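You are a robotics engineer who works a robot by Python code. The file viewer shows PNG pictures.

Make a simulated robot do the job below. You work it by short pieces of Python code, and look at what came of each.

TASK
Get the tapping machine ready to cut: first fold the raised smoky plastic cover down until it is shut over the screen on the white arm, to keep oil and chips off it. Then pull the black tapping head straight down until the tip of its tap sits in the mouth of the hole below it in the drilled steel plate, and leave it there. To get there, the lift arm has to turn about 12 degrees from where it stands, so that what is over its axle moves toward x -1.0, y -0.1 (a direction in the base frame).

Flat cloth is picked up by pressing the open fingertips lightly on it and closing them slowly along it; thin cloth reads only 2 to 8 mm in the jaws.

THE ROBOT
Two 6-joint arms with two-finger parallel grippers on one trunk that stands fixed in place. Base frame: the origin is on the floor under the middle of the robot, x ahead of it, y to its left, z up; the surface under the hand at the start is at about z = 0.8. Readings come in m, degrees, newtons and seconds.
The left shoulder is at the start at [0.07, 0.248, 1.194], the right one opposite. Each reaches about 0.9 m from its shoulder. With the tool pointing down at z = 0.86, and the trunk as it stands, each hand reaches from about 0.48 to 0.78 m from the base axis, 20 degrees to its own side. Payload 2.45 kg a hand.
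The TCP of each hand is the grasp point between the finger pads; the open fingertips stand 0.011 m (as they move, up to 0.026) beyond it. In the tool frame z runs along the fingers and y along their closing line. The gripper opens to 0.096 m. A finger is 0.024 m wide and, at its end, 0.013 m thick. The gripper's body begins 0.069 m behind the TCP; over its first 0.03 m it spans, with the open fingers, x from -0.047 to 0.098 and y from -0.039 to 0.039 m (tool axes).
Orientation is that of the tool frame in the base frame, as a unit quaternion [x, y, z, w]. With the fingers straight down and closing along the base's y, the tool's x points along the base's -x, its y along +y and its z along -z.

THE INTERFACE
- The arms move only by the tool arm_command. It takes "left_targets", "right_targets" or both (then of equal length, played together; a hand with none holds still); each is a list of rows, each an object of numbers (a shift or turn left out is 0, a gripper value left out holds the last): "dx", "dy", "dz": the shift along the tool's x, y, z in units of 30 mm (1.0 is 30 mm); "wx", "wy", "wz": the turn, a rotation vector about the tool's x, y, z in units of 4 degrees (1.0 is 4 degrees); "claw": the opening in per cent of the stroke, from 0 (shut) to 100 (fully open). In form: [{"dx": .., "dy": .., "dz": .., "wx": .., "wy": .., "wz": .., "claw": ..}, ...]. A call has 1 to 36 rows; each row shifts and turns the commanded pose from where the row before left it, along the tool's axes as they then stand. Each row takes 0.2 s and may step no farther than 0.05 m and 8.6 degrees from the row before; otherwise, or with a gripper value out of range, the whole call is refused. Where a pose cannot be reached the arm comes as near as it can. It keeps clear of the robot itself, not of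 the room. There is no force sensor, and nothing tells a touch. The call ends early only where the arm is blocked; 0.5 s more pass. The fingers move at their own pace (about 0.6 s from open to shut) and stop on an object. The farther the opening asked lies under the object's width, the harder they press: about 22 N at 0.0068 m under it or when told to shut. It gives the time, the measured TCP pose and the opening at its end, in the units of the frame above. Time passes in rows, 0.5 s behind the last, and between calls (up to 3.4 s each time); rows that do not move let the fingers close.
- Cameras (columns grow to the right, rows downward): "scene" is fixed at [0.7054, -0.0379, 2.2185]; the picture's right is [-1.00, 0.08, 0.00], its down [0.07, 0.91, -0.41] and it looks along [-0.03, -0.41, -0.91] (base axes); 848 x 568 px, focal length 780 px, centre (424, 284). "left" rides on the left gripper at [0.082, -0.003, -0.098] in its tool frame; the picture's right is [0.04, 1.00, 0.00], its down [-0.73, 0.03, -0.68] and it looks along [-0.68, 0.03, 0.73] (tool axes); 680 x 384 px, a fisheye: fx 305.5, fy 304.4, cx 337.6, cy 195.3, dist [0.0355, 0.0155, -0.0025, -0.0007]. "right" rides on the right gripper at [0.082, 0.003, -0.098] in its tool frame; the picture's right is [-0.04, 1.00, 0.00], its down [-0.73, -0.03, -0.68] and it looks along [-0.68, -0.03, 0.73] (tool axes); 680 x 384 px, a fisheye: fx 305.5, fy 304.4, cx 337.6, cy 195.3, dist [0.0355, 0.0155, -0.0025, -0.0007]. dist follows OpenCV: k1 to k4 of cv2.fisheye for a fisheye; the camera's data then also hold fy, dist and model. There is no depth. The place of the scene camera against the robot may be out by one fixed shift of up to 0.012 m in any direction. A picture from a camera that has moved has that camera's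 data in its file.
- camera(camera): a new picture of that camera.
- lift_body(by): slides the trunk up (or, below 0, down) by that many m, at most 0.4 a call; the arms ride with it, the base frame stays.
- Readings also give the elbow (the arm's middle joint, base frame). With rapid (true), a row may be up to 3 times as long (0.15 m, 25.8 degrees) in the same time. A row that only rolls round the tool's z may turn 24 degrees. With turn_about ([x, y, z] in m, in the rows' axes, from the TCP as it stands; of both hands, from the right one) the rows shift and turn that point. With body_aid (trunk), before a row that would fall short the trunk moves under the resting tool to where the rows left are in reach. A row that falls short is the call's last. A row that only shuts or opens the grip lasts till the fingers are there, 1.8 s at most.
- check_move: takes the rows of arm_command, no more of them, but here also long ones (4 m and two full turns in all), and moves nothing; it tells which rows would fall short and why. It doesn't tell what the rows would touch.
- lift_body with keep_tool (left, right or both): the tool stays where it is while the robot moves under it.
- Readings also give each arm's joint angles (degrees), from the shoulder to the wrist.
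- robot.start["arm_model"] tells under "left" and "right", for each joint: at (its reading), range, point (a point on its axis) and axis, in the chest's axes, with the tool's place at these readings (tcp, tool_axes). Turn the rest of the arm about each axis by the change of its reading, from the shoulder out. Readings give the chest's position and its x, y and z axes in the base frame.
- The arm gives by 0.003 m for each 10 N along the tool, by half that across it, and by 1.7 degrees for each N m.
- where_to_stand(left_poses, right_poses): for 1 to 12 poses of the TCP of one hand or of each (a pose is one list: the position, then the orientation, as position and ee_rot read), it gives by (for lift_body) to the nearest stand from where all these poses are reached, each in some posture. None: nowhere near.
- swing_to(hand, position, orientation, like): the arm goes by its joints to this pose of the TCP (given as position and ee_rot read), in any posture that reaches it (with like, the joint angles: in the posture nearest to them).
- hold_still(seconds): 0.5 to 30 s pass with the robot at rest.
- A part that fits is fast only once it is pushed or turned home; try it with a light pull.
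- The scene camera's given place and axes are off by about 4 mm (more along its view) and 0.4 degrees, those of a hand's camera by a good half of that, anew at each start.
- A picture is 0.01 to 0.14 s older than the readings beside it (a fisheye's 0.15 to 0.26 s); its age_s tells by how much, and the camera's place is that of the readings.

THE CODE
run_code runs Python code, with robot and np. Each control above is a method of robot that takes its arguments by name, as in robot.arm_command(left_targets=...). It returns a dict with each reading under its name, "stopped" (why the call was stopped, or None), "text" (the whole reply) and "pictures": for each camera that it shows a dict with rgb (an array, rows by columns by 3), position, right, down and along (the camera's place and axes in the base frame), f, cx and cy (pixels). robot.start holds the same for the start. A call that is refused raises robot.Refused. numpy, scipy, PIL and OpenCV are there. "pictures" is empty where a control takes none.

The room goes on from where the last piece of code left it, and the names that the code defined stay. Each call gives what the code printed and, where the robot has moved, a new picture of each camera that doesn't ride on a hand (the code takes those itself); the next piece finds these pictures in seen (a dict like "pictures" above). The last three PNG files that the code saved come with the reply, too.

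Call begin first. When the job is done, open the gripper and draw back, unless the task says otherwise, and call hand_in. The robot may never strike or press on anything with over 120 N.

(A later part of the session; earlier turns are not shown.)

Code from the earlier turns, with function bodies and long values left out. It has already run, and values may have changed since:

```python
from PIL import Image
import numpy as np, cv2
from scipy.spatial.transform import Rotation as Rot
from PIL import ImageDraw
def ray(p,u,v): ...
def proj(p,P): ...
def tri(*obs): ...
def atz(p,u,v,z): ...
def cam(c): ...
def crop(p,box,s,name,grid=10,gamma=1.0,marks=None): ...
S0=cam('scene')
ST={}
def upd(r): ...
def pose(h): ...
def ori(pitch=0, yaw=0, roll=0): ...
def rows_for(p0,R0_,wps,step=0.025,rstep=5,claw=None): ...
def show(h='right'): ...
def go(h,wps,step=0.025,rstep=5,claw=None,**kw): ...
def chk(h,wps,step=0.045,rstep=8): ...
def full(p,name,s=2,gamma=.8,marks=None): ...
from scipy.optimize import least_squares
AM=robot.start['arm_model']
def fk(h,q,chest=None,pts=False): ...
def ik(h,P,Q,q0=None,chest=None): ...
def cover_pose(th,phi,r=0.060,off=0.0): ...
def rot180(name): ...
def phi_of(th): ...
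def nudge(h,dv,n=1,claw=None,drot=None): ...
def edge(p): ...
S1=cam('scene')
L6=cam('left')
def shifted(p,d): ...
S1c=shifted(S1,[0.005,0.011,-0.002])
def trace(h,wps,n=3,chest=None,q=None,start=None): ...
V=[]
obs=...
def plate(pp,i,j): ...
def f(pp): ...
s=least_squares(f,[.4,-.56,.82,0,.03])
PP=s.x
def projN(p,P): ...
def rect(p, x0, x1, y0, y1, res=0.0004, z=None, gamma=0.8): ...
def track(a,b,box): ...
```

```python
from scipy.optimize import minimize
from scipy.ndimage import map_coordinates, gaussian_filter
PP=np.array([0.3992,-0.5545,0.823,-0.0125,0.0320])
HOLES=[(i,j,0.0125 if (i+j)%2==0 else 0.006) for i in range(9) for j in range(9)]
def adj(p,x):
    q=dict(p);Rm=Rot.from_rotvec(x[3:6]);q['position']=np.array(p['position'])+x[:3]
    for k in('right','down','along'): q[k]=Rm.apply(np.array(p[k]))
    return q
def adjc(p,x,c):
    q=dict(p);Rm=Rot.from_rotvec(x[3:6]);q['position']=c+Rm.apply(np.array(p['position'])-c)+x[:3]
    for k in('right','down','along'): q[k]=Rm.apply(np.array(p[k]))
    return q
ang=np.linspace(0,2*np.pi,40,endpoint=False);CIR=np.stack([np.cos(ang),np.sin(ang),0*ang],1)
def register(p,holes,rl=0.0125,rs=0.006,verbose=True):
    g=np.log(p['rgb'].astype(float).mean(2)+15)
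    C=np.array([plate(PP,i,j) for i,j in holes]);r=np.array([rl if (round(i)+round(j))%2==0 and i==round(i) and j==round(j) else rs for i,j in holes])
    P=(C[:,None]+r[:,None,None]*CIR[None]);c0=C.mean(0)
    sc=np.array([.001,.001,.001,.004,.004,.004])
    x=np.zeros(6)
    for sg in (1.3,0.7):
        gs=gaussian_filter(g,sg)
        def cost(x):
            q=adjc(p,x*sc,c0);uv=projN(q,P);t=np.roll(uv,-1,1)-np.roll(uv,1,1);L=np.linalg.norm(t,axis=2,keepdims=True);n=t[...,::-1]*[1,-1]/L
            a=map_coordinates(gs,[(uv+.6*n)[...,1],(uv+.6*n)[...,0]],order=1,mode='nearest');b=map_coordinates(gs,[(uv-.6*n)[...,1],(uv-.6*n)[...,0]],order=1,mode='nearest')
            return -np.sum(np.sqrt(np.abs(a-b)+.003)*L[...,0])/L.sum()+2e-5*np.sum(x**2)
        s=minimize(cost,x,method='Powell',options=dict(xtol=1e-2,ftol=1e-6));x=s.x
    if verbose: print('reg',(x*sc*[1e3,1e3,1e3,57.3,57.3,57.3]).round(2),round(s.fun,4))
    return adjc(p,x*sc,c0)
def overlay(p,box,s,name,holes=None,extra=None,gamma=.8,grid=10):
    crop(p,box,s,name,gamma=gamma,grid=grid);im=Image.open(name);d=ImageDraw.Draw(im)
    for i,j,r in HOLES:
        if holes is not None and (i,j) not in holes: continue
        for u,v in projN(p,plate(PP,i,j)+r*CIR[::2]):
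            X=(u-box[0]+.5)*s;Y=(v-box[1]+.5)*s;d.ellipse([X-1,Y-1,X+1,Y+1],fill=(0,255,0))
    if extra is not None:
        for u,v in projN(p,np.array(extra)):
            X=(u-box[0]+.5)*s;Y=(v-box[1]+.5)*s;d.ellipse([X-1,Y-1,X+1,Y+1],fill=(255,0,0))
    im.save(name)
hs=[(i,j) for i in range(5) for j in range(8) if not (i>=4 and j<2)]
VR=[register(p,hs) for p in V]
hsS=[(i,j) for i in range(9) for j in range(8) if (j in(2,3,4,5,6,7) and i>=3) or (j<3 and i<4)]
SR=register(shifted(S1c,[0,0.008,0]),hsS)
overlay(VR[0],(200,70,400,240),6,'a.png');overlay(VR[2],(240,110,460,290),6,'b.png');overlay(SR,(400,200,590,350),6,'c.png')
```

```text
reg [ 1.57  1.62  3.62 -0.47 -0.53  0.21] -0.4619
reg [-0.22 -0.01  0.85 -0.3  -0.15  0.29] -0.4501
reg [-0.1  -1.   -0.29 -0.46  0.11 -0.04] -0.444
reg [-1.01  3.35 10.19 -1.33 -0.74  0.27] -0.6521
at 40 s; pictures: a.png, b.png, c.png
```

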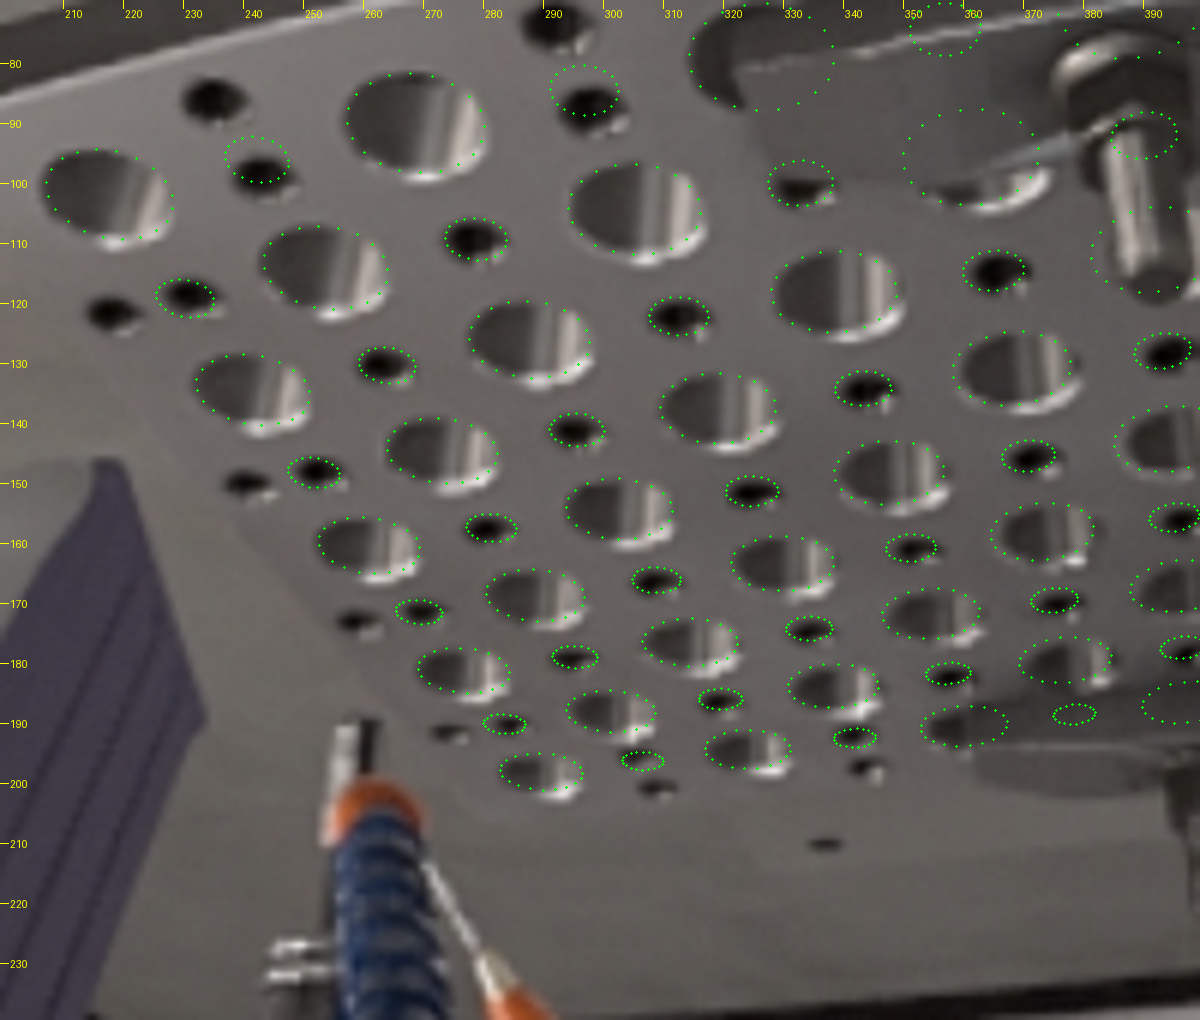

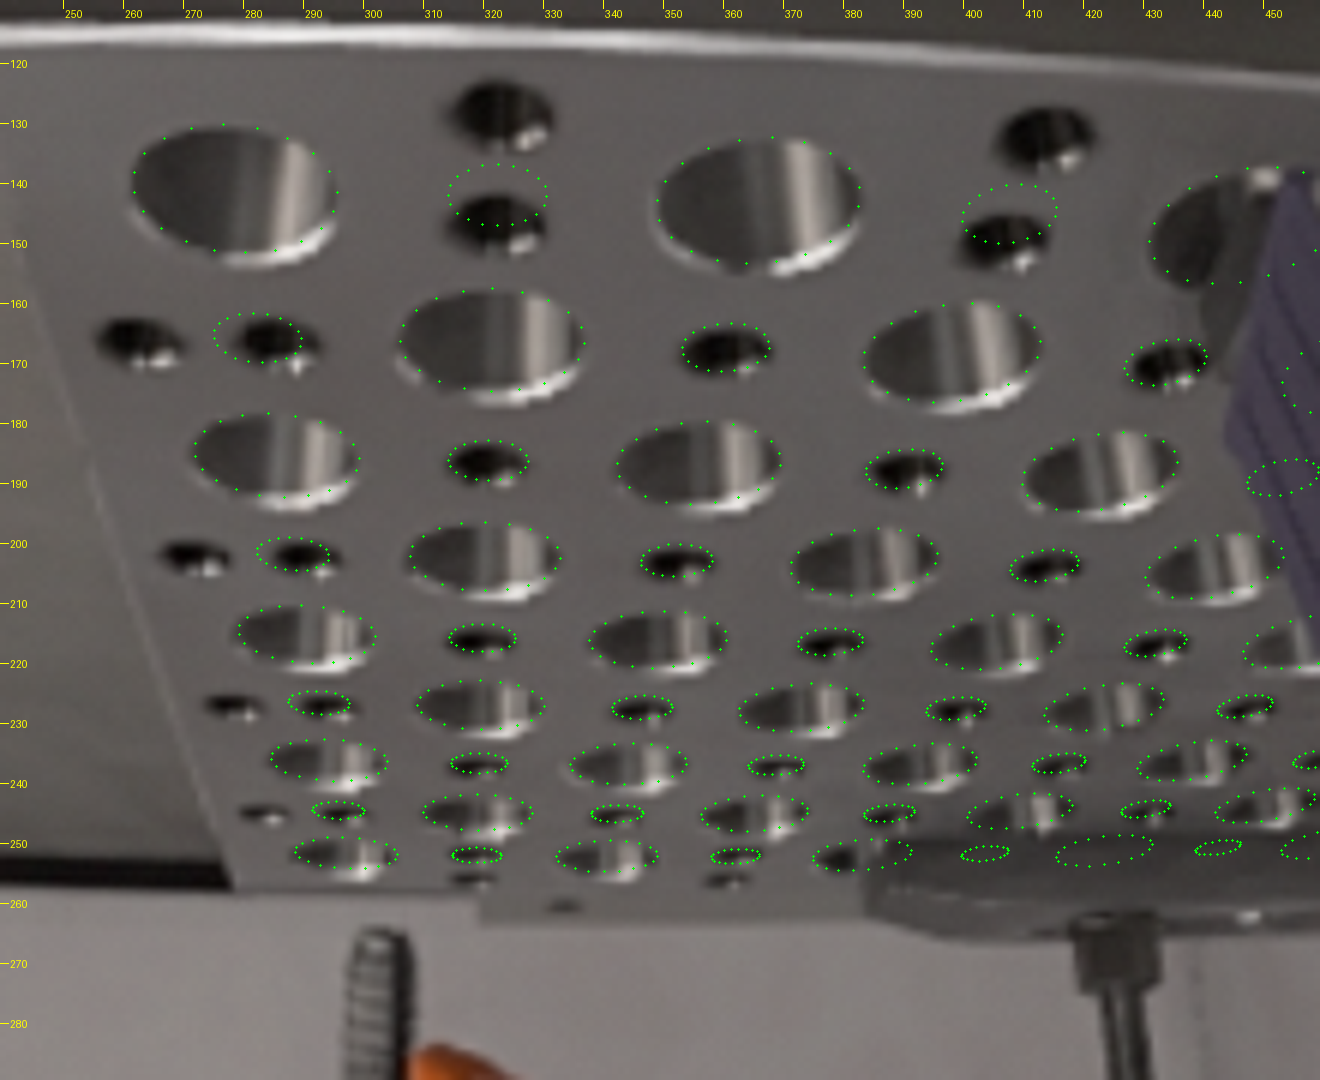

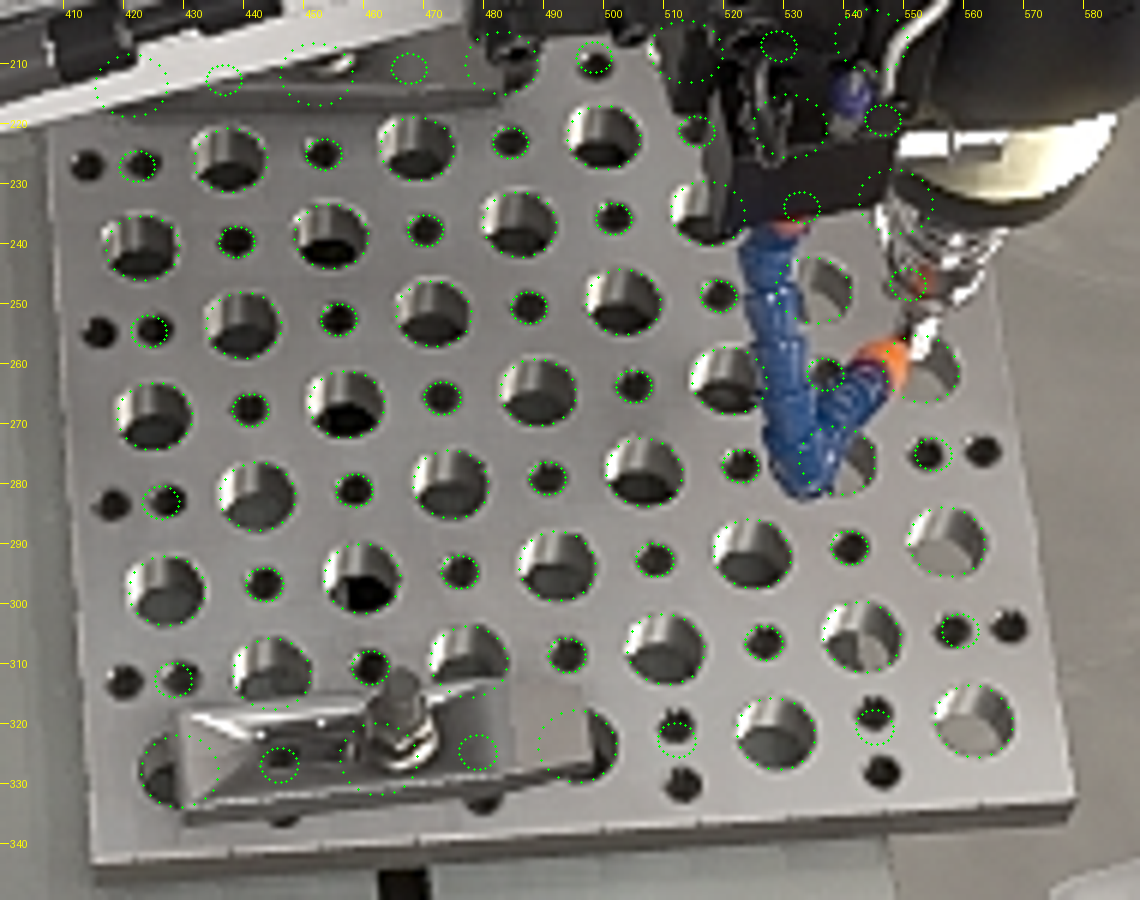

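```python
rng=np.random.default_rng(0)
def iks(h,P,Q,chest=None,n=14):
    out=[];rg=np.array(AM[h]['range'])
    for _ in range(n):
        q,e=ik(h,np.array(P),Q,rng.uniform(rg[:,0],rg[:,1]+1e-9),chest)
        if e<1e-3 and not any(np.abs(q-o).max()<2 for o in out): out.append(q)
    return out
c0=np.array(ST['chest position'])
for dz in (0,0.15,-0.2):
  for yaw in (-25,0):
    for ph in (30,60,85):
        ch=c0+[0,0,dz]
        for q in iks('right',[0.33,-0.684,1.19],ori(ph,yaw),ch):
            pts=fk('right',q,ch,True)[2]
            print(dz,yaw,ph,q,'el',pts[3].round(2),'wr',pts[5].round(2))
```

```text
at 40 s; pictures: none, as the robot has not moved
```

```python
for dz in (0.15,0,-0.2,-0.35,-0.5):
  for yaw in (-90,-60,-40,-25,0):
    for ph in (15,45,85):
        ch=c0+[0,0,dz]
        for q in iks('right',[0.33,-0.684,1.19],ori(ph,yaw),ch,n=6):
            pts=fk('right',q,ch,True)[2]
            if q[1]<95: print(dz,yaw,ph,q,'el',pts[3].round(2),'wr',pts[5].round(2))
```

```text
at 40 s; pictures: none, as the robot has not moved
```

```python
print(iks('right',pose('right')[0],pose('right')[1]))
for yaw,ph in [(-90,85),(-60,85),(-40,85),(-25,85),(0,85),(-25,45),(-60,45)]:
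    Q=ori(ph,yaw)
    print(yaw,ph,[ik('right',np.array([0.33,-0.684,1.19]),Q,q0,c0+[0,0,-.3]) for q0 in ([140,60,0,100,0,-40,0],[160,60,0,100,90,40,-90])])
    r=robot.where_to_stand(right_poses=[[0.33,-0.684,1.19,*map(float,Q.as_quat())],[0.325,-0.68,1.12,*map(float,Q.as_quat())]]);print('   ',r['text'])
```

```text
[array([133.7,  42.3,   0. , 117.3, -98.5, -41.5, 143.9]), array([133.7,  42.3,   0. , 117.3,  81.5,  41.5, -36.1])]
-90 85 [(array([ 170. ,   34.1,    0. ,   78.8, -115.9, -114.2,   90.6]), 0.6028), (array([170. ,  34.1,   0. ,  78.8,  64.1, 114.2, -89.4]), 0.6024)]
    by: None
-60 85 [(array([ 170. ,   31.4,    0. ,   70.1, -103. , -105.2,   75.4]), 1.0605), (array([ 170. ,   31.4,    0. ,   70.2,   76.9,  105.1, -104.5]), 1.0601)]
    by: None
-40 85 [(array([ 165.2,   41.6,    0. ,    2. ,  -28.1, -112.6,  -25.6]), 1.0835), (array([ 170. ,   36.2,    0. ,   22.3,  132.1,  104.8, -172. ]), 1.1525)]
    by: None
-25 85 [(array([ 167.8,   47.1,    0. ,    2. ,  -13. , -113.9,  -40.2]), 0.9557), (array([ 170. ,   39.1,    0. ,   16.2,  143.7,  107.3, -172. ]), 1.1902)]
    by: None
0 85 [(array([ 169. ,   53.4,    0. ,    4. ,    4.7, -115. ,  -54. ]), 0.678), (array([ 170. ,   45.3,    0. ,    8.3,  164. ,  112.9, -172. ]), 1.2476)]
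    by: None
-25 45 [(array([ 170. ,   40.5,    0. ,   15.7,  -36. , -114.6,  -23.3]), 0.4505), (array([ 170. ,   37.9,    0. ,   22.3,  137.3,  112.3, -172. ]), 0.6779)]
    by: None
-60 45 [(array([ 170. ,   34.7,    0. ,   30.5,  -58. , -110.3,   17.5]), 0.5052), (array([ 170. ,   34.7,    0. ,   30.5,  121.9,  110.2, -162.5]), 0.5048)]
    by: None
at 40 s; pictures: scene
```

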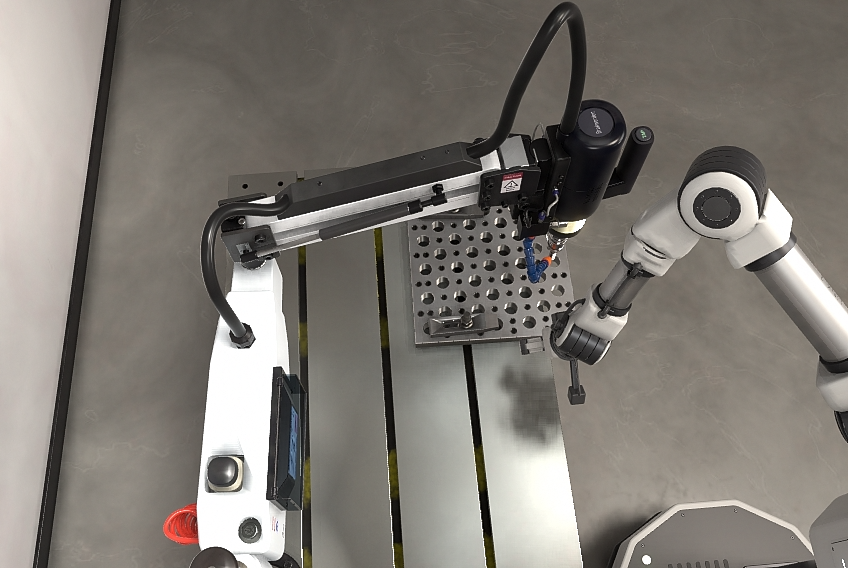

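```python
def wrist_tab(h='right'):
    q2=np.arange(-23,147.1,1.);q4=np.arange(2,144.1,1.);out=[]
    sh=np.array(AM[h]['point'][1])
    for b in q4:
        w=fk(h,[90,0,0,b,0,0,0],[0,0,0],True)[2][5];w=np.array(ST['chest axes'])@w-sh
        out.append([b,w[0],w[2]])
    return np.array(out)
WT=wrist_tab();print(WT[::12].round(3))
def arm_sol(W,chest):
    r=np.array(W)-(np.array(chest)+np.array(AM['right']['point'][1]));d=np.linalg.norm(r)
    D=np.hypot(WT[:,1],WT[:,2]);k=np.argmax(D)
    if d>D.max() or d<D.min(): return None
    q4=np.interp(d,D[k:][::-1],WT[k:,0][::-1]);a=np.interp(q4,WT[:,0],WT[:,1]);b=-np.interp(q4,WT[:,0],WT[:,2])
    if abs(r[1])>a: return None
    q2=np.degrees(np.arcsin(-r[1]/a));q1=np.degrees(np.arctan2(r[0],-r[2])+np.arctan2(b,a*np.cos(np.radians(q2))))
    return q1,q2,q4
for name,P in [('handle z1.15',[0.331,-0.684,1.15]),('handle z1.08',[0.32,-0.675,1.08]),('brass z1.05',[0.415,-0.66,1.05]),('brass z.98',[0.40,-0.65,0.98])]:
  for dz in (0.15,0.0,-0.2):
    print(name,'dz',dz)
    for ph in (0,20,40,60,80,100):
        s=''
        for yaw in (-135,-120,-105,-90,-75,-60,-45,-30,-15,0):
            o=arm_sol(np.array(P)-0.207*ori(ph,yaw).apply([0,0,1]),c0+[0,0,dz])
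            s+='   ---     ' if o is None else ' %3d/%2d/%3d'%o
        print('%3d'%ph,s)
```

```text
---        ---        ---        ---        ---        ---        ---     
100  106/41/ 85 110/44/ 97 113/50/108 116/60/116 128/85/122   ---        ---        ---        ---        ---     
handle z1.15 dz 0.0
  0    ---        ---        ---        ---        ---        ---        ---        ---        ---        ---     
 20  197/82/ 93   ---        ---        ---        ---        ---        ---        ---        ---        ---     
 40  174/66/ 96 186/76/104   ---        ---        ---        ---        ---        ---        ---        ---     
 60  159/57/ 98 169/66/109   ---        ---        ---        ---        ---        ---        ---        ---     
 80  146/53/ 98 154/60/110 171/80/121   ---        ---        ---        ---        ---        ---        ---     
100  134/51/ 96 141/57/108 152/72/119   ---        ---        ---        ---        ---        ---        ---     
handle z1.15 dz -0.2
  0  184/51/ 61 184/51/ 61 184/51/ 61 184/51/ 61 184/51/ 61 184/51/ 61 184/51/ 61 184/51/ 61 184/51/ 61 184/51/ 61
 20  179/47/ 67 183/48/ 72 187/49/ 76 192/51/ 79 196/54/ 81 200/56/ 82 203/58/ 81 205/59/ 80 205/60/ 77 204/61/ 73
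 40  174/44/ 75 181/46/ 83 188/49/ 90 197/53/ 96 206/59/ 99 215/66/100 225/73/ 99 236/81/ 96   ---      240/84/ 84
 60  169/43/ 82 178/45/ 93 187/50/102 199/58/110 215/71/114   ---        ---        ---        ---        ---     
 80  164/44/ 89 173/48/101 185/55/112 201/70/120   ---        ---        ---        ---        ---        ---     
100  160/49/ 94 169/54/107 182/66/117   ---        ---        ---        ---        ---        ---        ---     
handle z1.08 dz 0.15
  0    ---        ---        ---        ---        ---        ---        ---        ---        ---        ---     
 20    ---        ---        ---        ---        ---        ---        ---        ---        ---        ---     
 40  144/70/100   ---        ---        ---        ---        ---        ---        ---        ---        ---     
 60  123/52/ 96 128/58/106 135/69/115   ---        ---        ---        ---        ---        ---        ---     
 80  108/42/ 88 111/45/100 113/50/111 116/61/119   ---        ---        ---        ---        ---        ---     
100   94/37/ 79  97/38/ 91  98/41/101  98/47/109  98/56/114 100/69/116   ---        ---        ---        ---     
handle z1.08 dz 0.0
  0    ---        ---        ---        ---        ---        ---        ---        ---        ---        ---     
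 20    ---        ---        ---        ---        ---        ---        ---        ---        ---        ---     
 40  175/78/102   ---        ---        ---        ---        ---        ---        ---        ---        ---     
 60  152/61/102 163/71/113   ---        ---        ---        ---        ---        ---        ---        ---     
 80  136/52/100 143/59/112 155/76/122   ---        ---        ---        ---        ---        ---        ---     
100  123/48/ 96 127/53/108 133/63/118   ---        ---        ---        ---        ---        ---        ---     
handle z1.08 dz -0.2
  0  197/64/ 78 197/64/ 78 197/64/ 78 197/64/ 78 197/64/ 78 197/64/ 78 197/64/ 78 197/64/ 78 197/64/ 78 197/64/ 78
 20  187/57/ 83 192/59/ 87 197/62/ 91 203/66/ 93 210/71/ 95 218/76/ 96 228/84/ 95   ---        ---        ---     
 40  178/52/ 88 186/56/ 96 195/61/103 207/71/108   ---        ---        ---        ---        ---        ---     
 60  170/50/ 93 179/54/104 191/63/113   ---        ---        ---        ---        ---        ---        ---     
 80  163/50/ 98 172/56/110 185/68/120   ---        ---        ---        ---        ---        ---        ---     
100  156/53/101 165/61/113 184/83/123   ---        ---        ---        ---        ---        ---        ---     
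brass z1.05 dz 0.15
  0  147/74/ 86 147/74/ 86 147/74/ 86 147/74/ 86 147/74/ 86 147/74/ 86 147/74/ 86 147/74/ 86 147/74/ 86 147/74/ 86
 20  131/57/ 86 135/60/ 91 139/65/ 95 145/71/ 99 158/85/101   ---        ---        ---        ---        ---     
 40  119/45/ 82 123/47/ 91 128/52/ 99 133/60/106 143/74/111   ---        ---        ---        ---        ---     
 60  107/35/ 75 111/37/ 88 115/41/ 98 119/48/107 124/59/114 139/84/118   ---        ---        ---        ---     
 80   94/29/ 64  99/30/ 80 103/32/ 92 105/37/103 106/46/110 109/58/114 119/79/115   ---        ---        ---     
100   81/26/ 50  87/26/ 68  90/28/ 82  91/31/ 92  92/37/100  92/45/104  92/54/105  93/64/102  95/71/ 95  93/73/ 86
brass z1.05 dz 0.0
  0  175/77/ 87 175/77/ 87 175/77/ 87 175/77/ 87 175/77/ 87 175/77/ 87 175/77/ 87 175/77/ 87 175/77/ 87 175/77/ 87
 20  155/59/ 88 160/63/ 93 166/68/ 97 176/77/101   ---        ---        ---        ---        ---        ---     
 40  142/48/ 87 148/52/ 96 155/58/104 165/70/111   ---        ---        ---        ---        ---        ---     
 60  130/40/ 84 136/43/ 96 142/49/107 151/60/116   ---        ---        ---        ---        ---        ---     
 80  118/35/ 80 124/37/ 93 129/41/106 135/51/116 146/71/124   ---        ---        ---        ---        ---     
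100  107/32/ 74 112/34/ 88 116/37/101 120/45/111 125/57/119   ---        ---        ---        ---        ---     
brass z1.05 dz -0.2
  0  173/53/ 70 173/53/ 70 173/53/ 70 173/53/ 70 173/53/ 70 173/53/ 70 173/53/ 70 173/53/ 70 173/53/ 70 173/53/ 70
 20  165/46/ 73 169/47/ 78 173/49/ 82 178/52/ 86 183/55/ 89 187/59/ 90 192/63/ 90 195/66/ 89 197/68/ 87 197/68/ 84
 40  157/40/ 75 163/42/ 85 171/46/ 93 179/51/ 99 188/59/104 200/70/107   ---        ---        ---        ---     
 60  149/37/ 78 157/39/ 90 165/43/101 175/51/110 189/65/117   ---        ---        ---        ---        ---     
 80  142/35/ 80 150/37/ 94 158/42/107 168/52/117 186/75/125   ---        ---        ---        ---        ---     
100  135/36/ 82 142/39/ 96 149/44/109 159/55/119   ---        ---        ---        ---        ---        ---     
brass z.98 dz 0.15
  0  132/70/ 87 132/70/ 87 132/70/ 87 132/70/ 87 132/70/ 87 132/70/ 87 132/70/ 87 132/70/ 87 132/70/ 87 132/70/ 87
 20  120/55/ 86 122/57/ 91 125/61/ 95 129/66/ 98 135/73/101 147/87/102   ---        ---        ---        ---     
 40  108/42/ 81 112/44/ 90 115/48/ 98 118/54/104 123/63/109 132/79/111   ---        ---        ---        ---     
 60   97/32/ 72 100/34/ 84 103/36/ 95 105/41/103 107/49/110 109/60/113 118/79/114   ---        ---        ---     
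 80   83/26/ 58  88/27/ 74  91/28/ 86  92/31/ 96  92/37/103  91/45/107  92/55/108  93/66/105  96/74/ 98  96/77/ 89
100   67/23/ 36  75/23/ 58  78/24/ 73  79/26/ 83  79/30/ 90  77/35/ 94  75/42/ 95  73/48/ 92  71/53/ 85  68/56/ 76
brass z.98 dz 0.0
  0    ---        ---        ---        ---        ---        ---        ---        ---        ---        ---     
 20  150/64/ 93 155/68/ 98 163/76/102   ---        ---        ---        ---        ---        ---        ---     
 40  135/49/ 91 140/53/ 99 146/60/107 157/74/114   ---        ---        ---        ---        ---        ---     
 60  122/39/ 86 127/42/ 98 131/47/108 138/58/117 156/87/124   ---        ---        ---        ---        ---     
 80  110/33/ 79 114/35/ 93 118/38/105 121/46/115 126/60/122   ---        ---        ---        ---        ---     
100   98/30/ 71 102/31/ 85 105/33/ 97 106/38/107 108/47/114 111/61/118   ---        ---        ---        ---     
brass z.98 dz -0.2
  0  181/65/ 84 181/65/ 84 181/65/ 84 181/65/ 84 181/65/ 84 181/65/ 84 181/65/ 84 181/65/ 84 181/65/ 84 181/65/ 84
 20  168/54/ 85 172/56/ 90 178/59/ 94 184/64/ 97 191/70/100 201/80/101   ---        ---        ---        ---     
 40  157/46/ 87 164/49/ 95 171/54/103 181/62/109 197/80/114   ---        ---        ---        ---        ---     
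 60  147/40/ 87 154/43/ 99 162/49/109 173/60/118   ---        ---        ---        ---        ---        ---     
 80  138/37/ 87 144/40/101 152/45/113 161/57/123   ---        ---        ---        ---        ---        ---     
100  129/37/ 87 134/39/100 140/45/112 148/56/122   ---        ---        ---        ---        ---        ---
at 40 s; pictures: none, as the robot has not moved
```

```python
print(ST['trunk travel left (down, up)'])
r=upd(robot.lift_body(by=0.155));show('right');show('left');print(ST['trunk travel left (down, up)'])
wp=[([0.44,-0.49,1.12],ori(40,-100)),([0.38,-0.50,1.12],ori(45,-100))]
trace('right',wp);chk('right',wp)
```

```text
[-0.679, 0.161]
right [ 0.4391 -0.4889  1.0523] z [ 0.032 -0.31  -0.95 ] x [-0.085  0.946 -0.312] open 0.0956 q [134.5, 43.2, 0.0, 118.4, -99.7, -42.3, 144.8] elbow [0.2887, -0.5055, 1.518] chest [0.0061, -0.0023, 1.3485] stopped None
left [ 0.7713 -0.0113  1.2746] z [ 0.266 -0.613 -0.744] x [-0.306  0.678 -0.668] open 0.096 q [118.2, -12.2, 0.0, 45.1, 49.3, -55.5, -76.9] elbow [0.4075, 0.1704, 1.4969] chest [0.0061, -0.0023, 1.3485] stopped None
[-0.834, 0.006]
[ 0.439 -0.489  1.075] [134.2  36.3   0.  118.6 -96.6 -46.6 151.9] 0.0 el [ 0.31 -0.47  1.54] wr [ 0.44 -0.4   1.26] cam [ 0.44 -0.37  1.13]
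[ 0.44  -0.49   1.097] [134.1  30.3   0.  118.6 -92.7 -51.4 157.4] 0.0 el [ 0.33 -0.44  1.55] wr [ 0.45 -0.38  1.27] cam [ 0.45 -0.37  1.14]
[ 0.44 -0.49  1.12] [133.8  24.9   0.  117.7 -87.8 -56.4 161.2] 0.0 el [ 0.34 -0.41  1.56] wr [ 0.46 -0.36  1.28] cam [ 0.46 -0.37  1.14]
[ 0.42  -0.493  1.12 ] [134.4  26.7   0.  121.4 -91.8 -59.1 165.2] 0.0 el [ 0.33 -0.42  1.56] wr [ 0.44 -0.36  1.27] cam [ 0.44 -0.37  1.14]
[ 0.4   -0.497  1.12 ] [134.9  28.6   0.  124.9 -95.4 -62.1 168.9] 0.0 el [ 0.33 -0.43  1.56] wr [ 0.42 -0.36  1.27] cam [ 0.42 -0.37  1.14]
[ 0.38 -0.5   1.12] [135.2  30.9   0.  128.3 -98.6 -65.5 172. ] 0.0044 el [ 0.32 -0.44  1.55] wr [ 0.41 -0.36  1.27] cam [ 0.4  -0.37  1.13]
6 every row is in reach
at 42 s; pictures: scene
```

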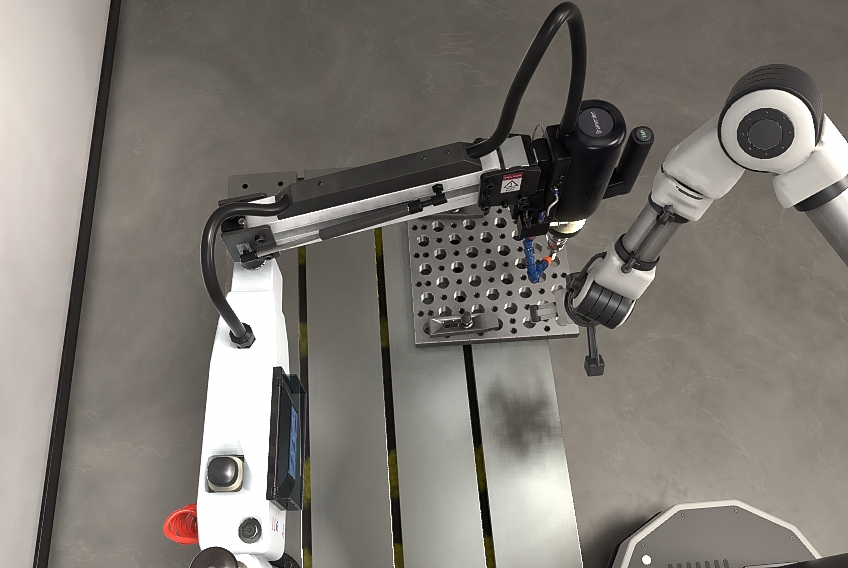

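```python
go('right',[([0.45,-0.49,1.13],ori(46,-95))])
robot.hold_still(seconds=.5);HA=cam('right')
go('right',[([0.37,-0.50,1.13],ori(46,-85))])
robot.hold_still(seconds=.5);HB=cam('right')
full(HA,'a.png',gamma=.6);full(HB,'b.png',gamma=.6)
```

```text
right [ 0.4498 -0.4913  1.1319] z [-0.062 -0.717 -0.694] x [ 0.06   0.692 -0.72 ] open 0.0956 q [133.3, 21.9, 0.0, 119.4, -92.6, -59.3, 163.4] elbow [0.3465, -0.3887, 1.5662] chest [0.0064, -0.002, 1.3491] stopped None
 err [-0.0002 -0.0013  0.0019] [-0.01  0.02  0.06]
right [ 0.3719 -0.4993  1.129 ] z [ 0.061 -0.72  -0.692] x [-0.06   0.689 -0.722] open 0.0956 q [138.3, 37.0, 0.0, 137.8, -115.6, -72.6, 171.4] elbow [0.2927, -0.4737, 1.5539] chest [0.0051, -0.0022, 1.3495] stopped None
 err [ 0.0019  0.0007 -0.001 ] [-0.24  0.05 -0.1 ]
at 46 s; pictures: scene, a.png, b.png
```

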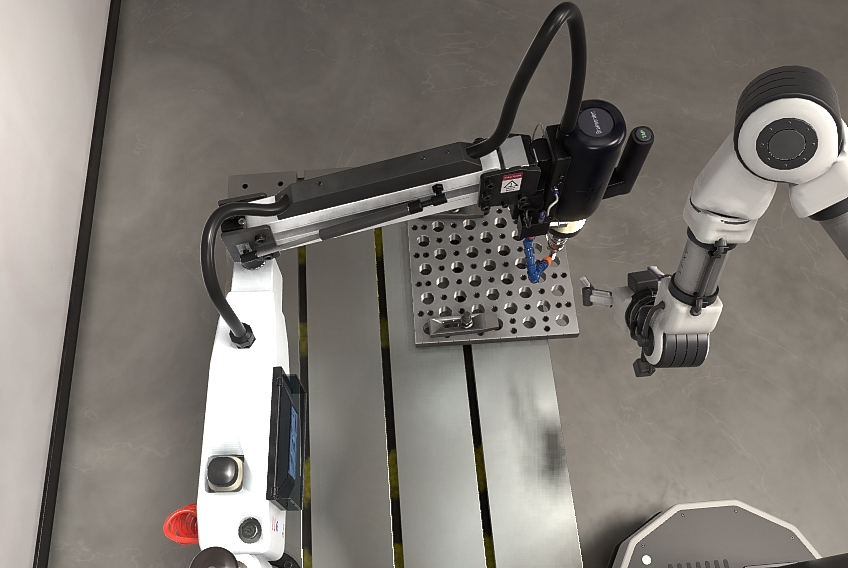

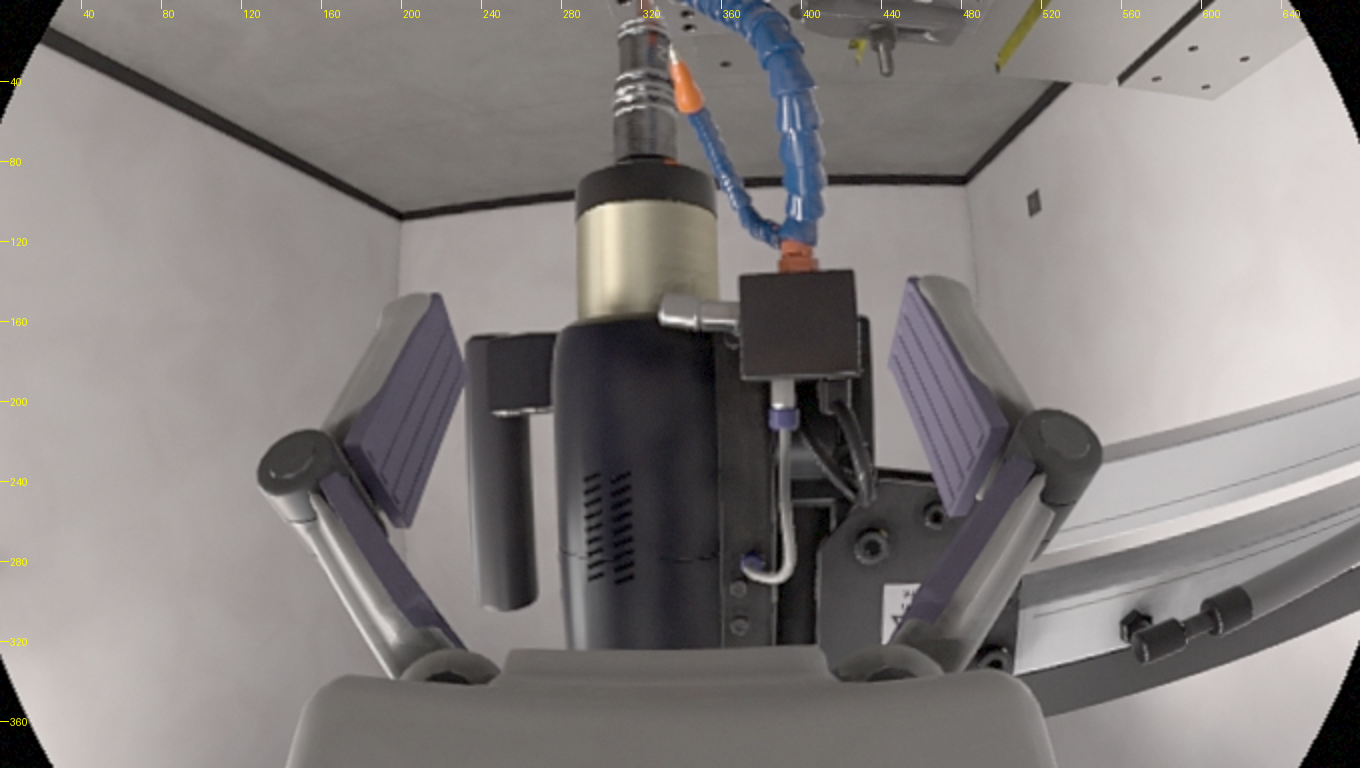

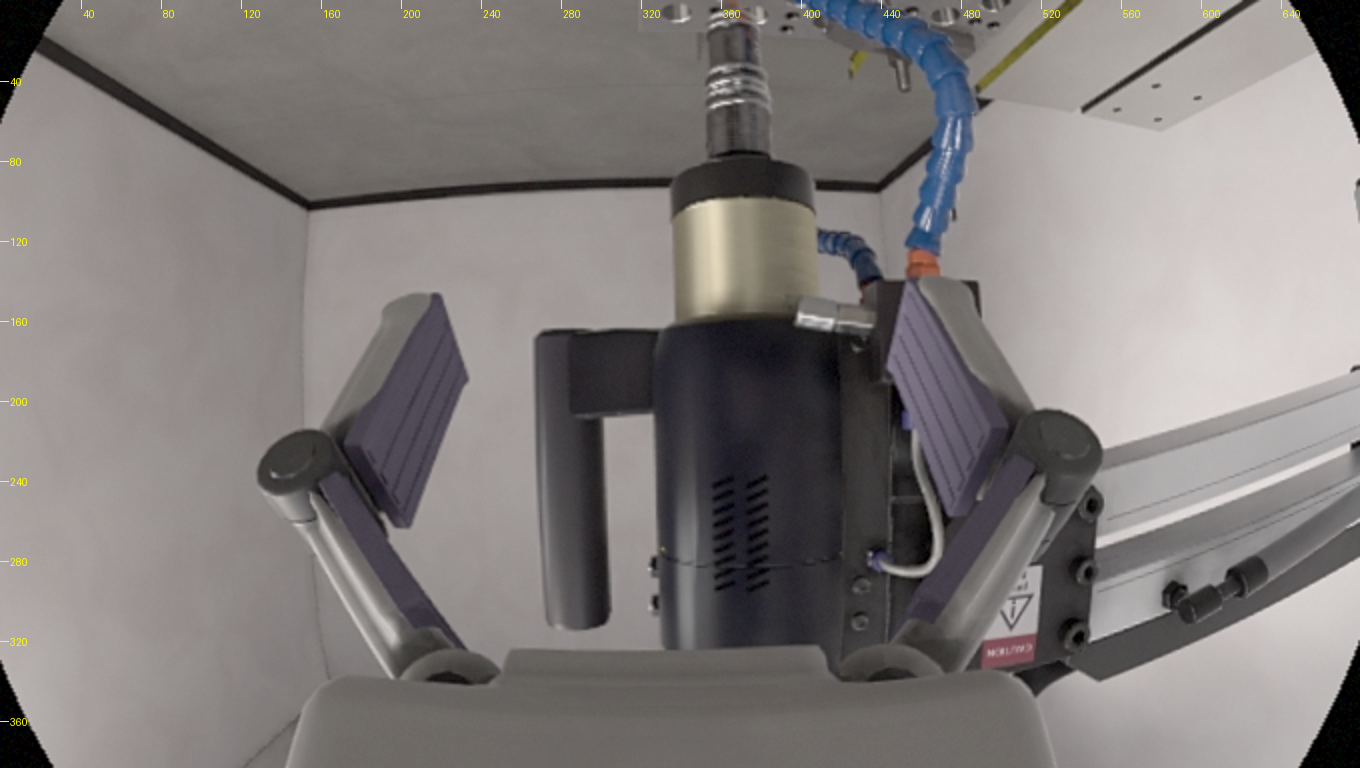

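```python
def cyl(views):
    # views: (p,(uL,v),(uR,v)) silhouettes of a vertical cylinder
    A=[];b=[]
    for p,l,r_ in views:
        for uv,sg in((l,1),(r_,-1)):
            if uv is None: continue
            o,d=ray(p,*uv);n=np.array([-d[1],d[0]]);n/=np.linalg.norm(n)
            if n@np.array(p['right'])[:2]<0:n=-n
            A.append([n[0],n[1],-sg]);b.append(n@o[:2])
    x=np.linalg.lstsq(np.array(A),np.array(b),rcond=None)[0];return x.round(4),(np.array(A)@x-b).round(4)
print('handle',cyl([(HA,(234,240),(266,240)),(HB,(268,240),(302.3,240))]))
print('brass',cyl([(HA,(288.3,130),(358.3,130)),(HB,(336,130),(408.3,130))]))
print('motor',cyl([(HA,(277.7,240),None),(HB,(328,240),(420,240)),(HA,(277.7,230),None)]))
print('bracket top',tri((HA,246.5,205.5),(HB,285.5,207.5)),'bot',tri((HA,246,166.5),(HB,285,166.5)))
print('vent',tri((HA,295.5,237.5),(HB,361.5,239)))
print('piv',tri((HA,497,331),(HB,537,318)),tri((HA,467,257.5),(HB,546.5,252)))
print('handle top',tri((SR,643,135),(L6,50,252)), 'motor top',tri((SR,595.5,122),(L6,76,284)))
crop(HB,(255,150,365,330),6,'a.png',gamma=.45)
crop(S1,(560,90,670,220),8,'b.png',gamma=.45)
```

```text
handle (array([ 0.3273, -0.6805,  0.0177]), array([ 0.0002, -0.0002, -0.0002,  0.0002]))
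brass (array([ 0.4161, -0.661 ,  0.0351]), array([-0.0001,  0.0001,  0.0001, -0.0001]))
motor (array([ 0.4137, -0.656 ,  0.0434]), array([ 0.0002,  0.    ,  0.    , -0.0002]))
bracket top (array([ 0.3304, -0.6667,  1.1413]), [0.0016, 0.0016]) bot (array([ 0.3308, -0.6658,  1.1006]), [0.0025, 0.0025])
vent (array([ 0.3968, -0.6168,  1.1686]), [0.0007, 0.0007])
piv (array([ 0.5729, -0.6132,  1.259 ]), [0.0017, 0.0017]) (array([ 0.5205, -0.547 ,  1.1766]), [0.0018, 0.0018])
handle top (array([ 0.3295, -0.671 ,  1.2504]), [0.0087, 0.0087]) motor top (array([ 0.4129, -0.6495,  1.3167]), [0.0042, 0.0042])
at 46 s; pictures: a.png, b.png
```

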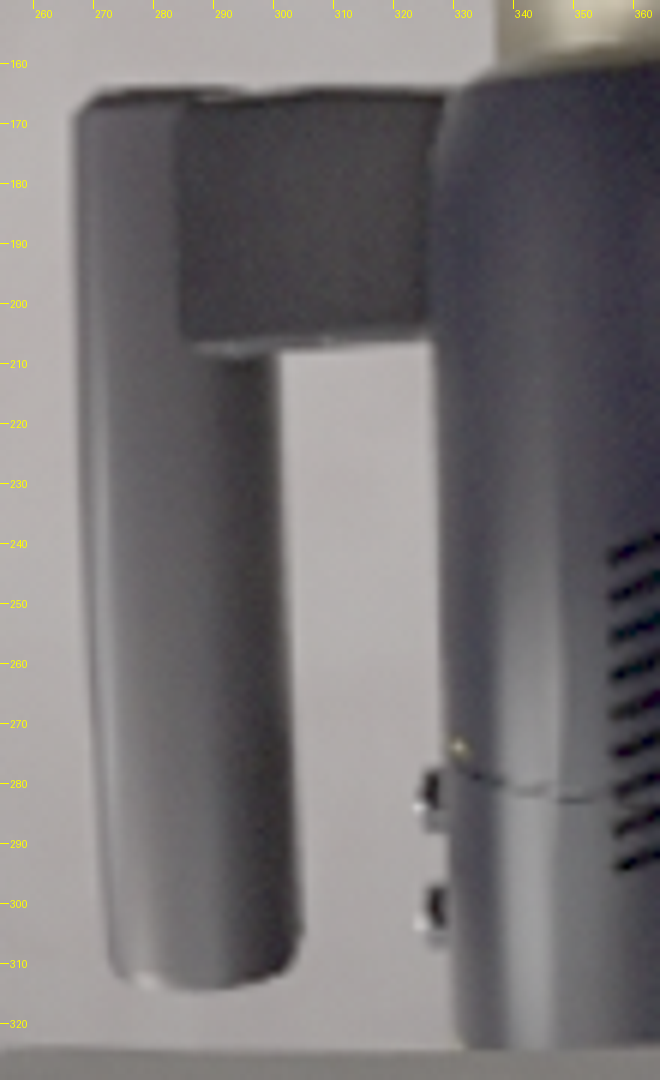

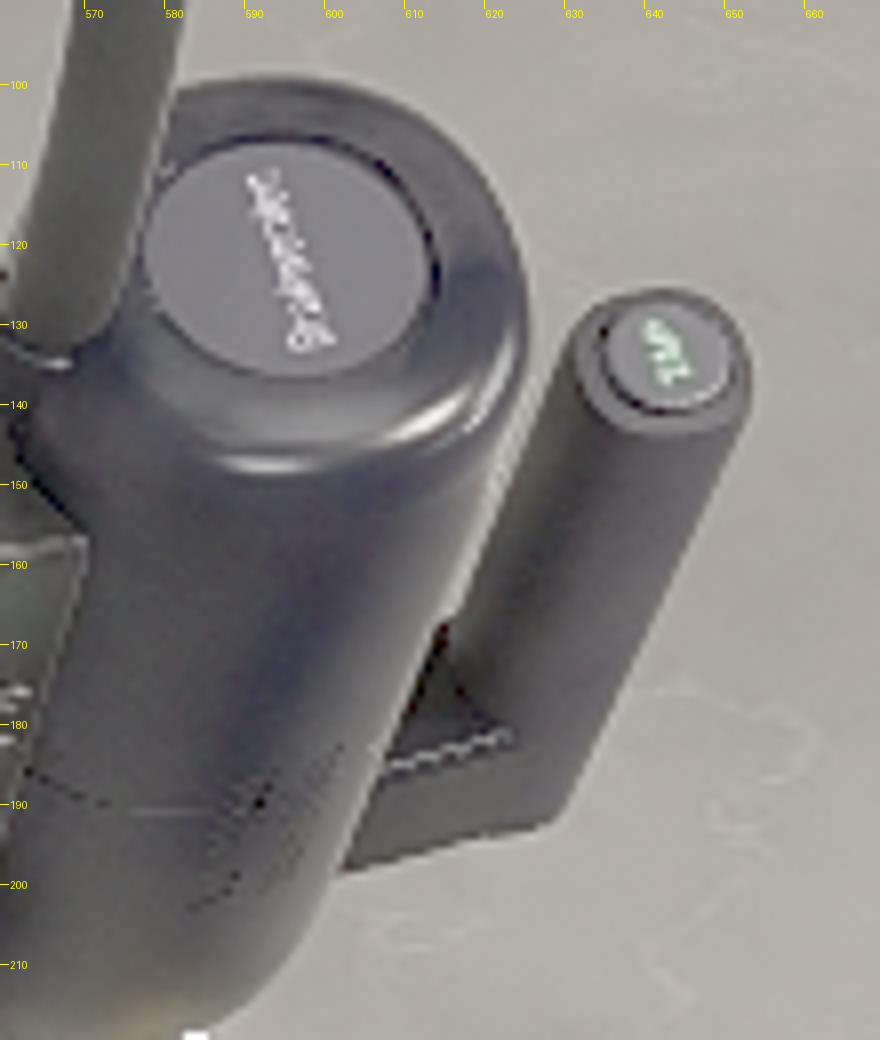

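```python
for yaw in (-80,-85,-90):
    for ph in (80,88,95,102,110):
        s=''
        for P in ([0.327,-0.676,1.16],[0.313,-0.668,1.09],[0.327-.06*np.cos(np.radians(yaw)),-0.676+.06,1.16]):
            q,e=ik('right',np.array(P),ori(ph,yaw),[125,60,0,120,70,100,-10])
            s+=' %s %.3f'%(np.delete(q,2).round(0),e)
        print(yaw,ph,s)
```

```text
-80 80  [140.  79. 124.  18. 115. -42.] 0.209 [127.  81. 126.   7. 111. -33.] 0.000 [132.  62. 134.  39. 115. -18.] 0.188
-80 88  [149. 105. 124. -26. 115. -73.] 0.154 [113.  66. 122.  18. 115. -13.] 0.014 [125.  54. 132.  45. 115.  -8.] 0.239
-80 95  [130.  69. 122.  24. 115. -28.] 0.288 [107.  58. 119.  29. 115.  -3.] 0.101 [120.  49. 129.  51. 115.  -1.] 0.295
-80 102  [122.  60. 118.  35. 115. -15.] 0.356 [101.  51. 114.  39. 115.   5.] 0.174 [116.  44. 126.  56. 115.   5.] 0.357
-80 110  [116.  54. 114.  44. 115.  -6.] 0.436 [ 96.  46. 109.  48. 115.  10.] 0.251 [112.  41. 122.  62. 115.  10.] 0.434
-85 80  [139.  75. 124.  25. 115. -37.] 0.155 [121.  70. 124.  22. 111. -20.] 0.000 [131.  60. 133.  41. 115. -16.] 0.100
-85 88  [132.  68. 122.  29. 115. -27.] 0.185 [111.  60. 121.  28. 114.  -7.] 0.000 [124.  52. 130.  48. 115.  -6.] 0.154
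-85 95  [125.  62. 119.  36. 115. -18.] 0.239 [105.  54. 117.  36. 115.   1.] 0.046 [119.  47. 127.  53. 115.   0.] 0.214
-85 102  [120.  56. 116.  42. 115. -11.] 0.304 [100.  49. 112.  44. 115.   6.] 0.114 [115.  43. 124.  59. 115.   5.] 0.280
-85 110  [115.  51. 112.  49. 115.  -5.] 0.385 [ 96.  44. 107.  52. 115.  10.] 0.192 [112.  40. 120.  64. 115.   9.] 0.363
-90 80  [138.  73. 123.  30. 115. -33.] 0.097 [119.  64. 122.  32. 108. -13.] 0.000 [130.  58. 132.  43. 115. -13.] 0.012
-90 88  [130.  65. 121.  36. 115. -22.] 0.131 [110.  56. 118.  37. 112.  -3.] 0.000 [123.  50. 128.  50. 115.  -4.] 0.071
-90 95  [123.  59. 118.  42. 115. -15.] 0.186 [104.  51. 115.  42. 114.   3.] 0.000 [118.  45. 125.  56. 115.   1.] 0.135
-90 102  [118.  54. 114.  47. 115.  -9.] 0.252 [ 99.  47. 111.  48. 115.   7.] 0.054 [114.  42. 122.  61. 115.   5.] 0.206
-90 110  [114.  50. 110.  53. 115.  -4.] 0.334 [ 95.  43. 105.  56. 115.  10.] 0.136 [111.  39. 118.  66. 115.   8.] 0.297
at 46 s; pictures: none, as the robot has not moved
```

```python
def arm_all(P,Q,chest):
    W=np.array(P)-0.2066*Q.apply([0,0,1]);o=arm_sol(W,chest)
    if o is None: return []
    r=W-(np.array(chest)+np.array(AM['right']['point'][1]));q4=o[2]
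    a=np.interp(q4,WT[:,0],WT[:,1]);b=-np.interp(q4,WT[:,0],WT[:,2]);out=[]
    for q2 in (o[1],180-o[1]):
        q1=np.degrees(np.arctan2(r[0],-r[2])+np.arctan2(b,a*np.cos(np.radians(q2))))
        if q1>180+114: q1-=360
        if not(-66<=q1<=170 and q2<=147): continue
        pts=fk('right',[q1,q2,0,q4,0,0,0],chest,True)[2];fa=pts[5]-pts[4];fa/=np.linalg.norm(fa)
        bend=np.degrees(np.arccos(fa@Q.apply([0,0,1])))
        out.append((q1,q2,q4,bend))
    return out
c1=np.array(ST['chest position'])
def table(P,chest,yaws=(-120,-110,-100,-90,-80,-70,-60),phs=(40,50,60,70,80,90,100,110)):
    print(P,chest,yaws)
    for ph in phs:
        s=''
        for yaw in yaws:
            o=sorted(arm_all(P,ori(ph,yaw),chest),key=lambda t:t[3])
            s+='       -      ' if not o or o[0][3]>119 else ' %3d/%3d/b%3d '%(o[0][0],o[0][1],o[0][3])
        print('%3d'%ph,s)
table([0.327,-0.674,1.16],c1+[0,0,.005]);table([0.355,-0.660,1.12],c1+[0,0,.005]);table([0.315,-0.668,1.115],c1+[0,0,.005]);table([0.41,-0.64,1.335],c1+[0,0,.005],yaws=(-150,-135,-120,-105,-90,-75),phs=(20,30,40,50,60,70,80,90))
```

```text
[0.327, -0.674, 1.16] [ 0.0051 -0.0022  1.3545] (-120, -110, -100, -90, -80, -70, -60)
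 40        -             -             -             -             -             -             -      
 50  156/ 74/b104        -             -             -             -             -             -      
 60  143/ 63/b100  151/ 73/b107        -             -             -             -             -      
 70  133/ 56/b101  138/ 63/b105  146/ 76/b112        -             -             -             -      
 80  125/ 51/b103  128/ 56/b107  132/ 64/b112        -             -             -             -      
 90  117/ 47/b107  119/ 50/b110  122/ 57/b115        -             -             -             -      
100  110/ 44/b112  112/ 47/b115  169/128/b116  160/120/b114  148/109/b113        -             -      
110  103/ 42/b118        -       169/131/b111  161/126/b108  151/118/b107  139/107/b108        -      
[0.355, -0.66, 1.12] [ 0.0051 -0.0022  1.3545] (-120, -110, -100, -90, -80, -70, -60)
 40  147/ 67/b 85  154/ 76/b 91        -             -             -             -             -      
 50  137/ 58/b 84  142/ 64/b 87  149/ 75/b 94        -             -             -             -      
 60  129/ 51/b 86  132/ 55/b 88  137/ 63/b 92  145/ 77/b 99        -             -             -      
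 70  121/ 45/b 89  124/ 49/b 91  127/ 54/b 95  131/ 63/b100        -             -             -      
 80  114/ 41/b 94  116/ 43/b 96  118/ 48/b 99  120/ 55/b104  124/ 66/b108        -             -      
 90  107/ 37/b 99  109/ 40/b101  110/ 43/b104  169/131/b109  159/123/b105  147/111/b102        -      
100  101/ 35/b105  102/ 37/b107  103/ 40/b110  168/135/b103  160/129/b 99  151/121/b 96  139/110/b 95 
110   95/ 34/b112   96/ 35/b113   96/ 38/b115  168/138/b 99  161/134/b 95  153/128/b 91  145/120/b 89 
[0.315, -0.668, 1.115] [ 0.0051 -0.0022  1.3545] (-120, -110, -100, -90, -80, -70, -60)
 40        -             -             -             -             -             -             -      
 50  147/ 73/b 98        -             -             -             -             -             -      
 60  134/ 61/b 94  140/ 70/b 99        -             -             -             -             -      
 70  125/ 53/b 95  128/ 59/b 99  132/ 68/b104        -             -             -             -      
 80  116/ 48/b 98  118/ 51/b101  120/ 57/b106  124/ 68/b111        -             -             -      
 90  109/ 43/b102  110/ 46/b105  111/ 51/b109  158/122/b114  146/111/b111        -             -      
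100  102/ 40/b107  102/ 42/b109  167/133/b113  159/128/b109  150/121/b106  138/112/b104        -      
110   95/ 38/b113   96/ 40/b115  167/136/b109  160/133/b104  152/128/b101  144/122/b 98  134/114/b 98 
[0.41, -0.64, 1.335] [ 0.0051 -0.0022  1.3545] (-150, -135, -120, -105, -90, -75)
 20  163/ 51/b 94  166/ 52/b 92        -             -             -             -      
 30  156/ 46/b 97  161/ 48/b 94  166/ 50/b 91        -             -             -      
 40  150/ 43/b101  155/ 44/b 96  161/ 46/b 92  168/ 51/b 90        -             -      
 50  144/ 40/b105  150/ 41/b 99  157/ 43/b 95  164/ 48/b 92        -             -      
 60  139/ 37/b110  145/ 38/b103  152/ 40/b 98  159/ 45/b 96  169/ 55/b 97        -      
 70  134/ 36/b114  141/ 36/b108  147/ 38/b103  154/ 43/b100  163/ 53/b102        -      
 80        -       136/ 35/b112  142/ 37/b108  149/ 42/b106  157/ 52/b108        -      
 90        -       131/ 34/b118  137/ 36/b114  143/ 41/b113  151/ 51/b115  168/ 78/b116
at 46 s; pictures: none, as the robot has not moved
```

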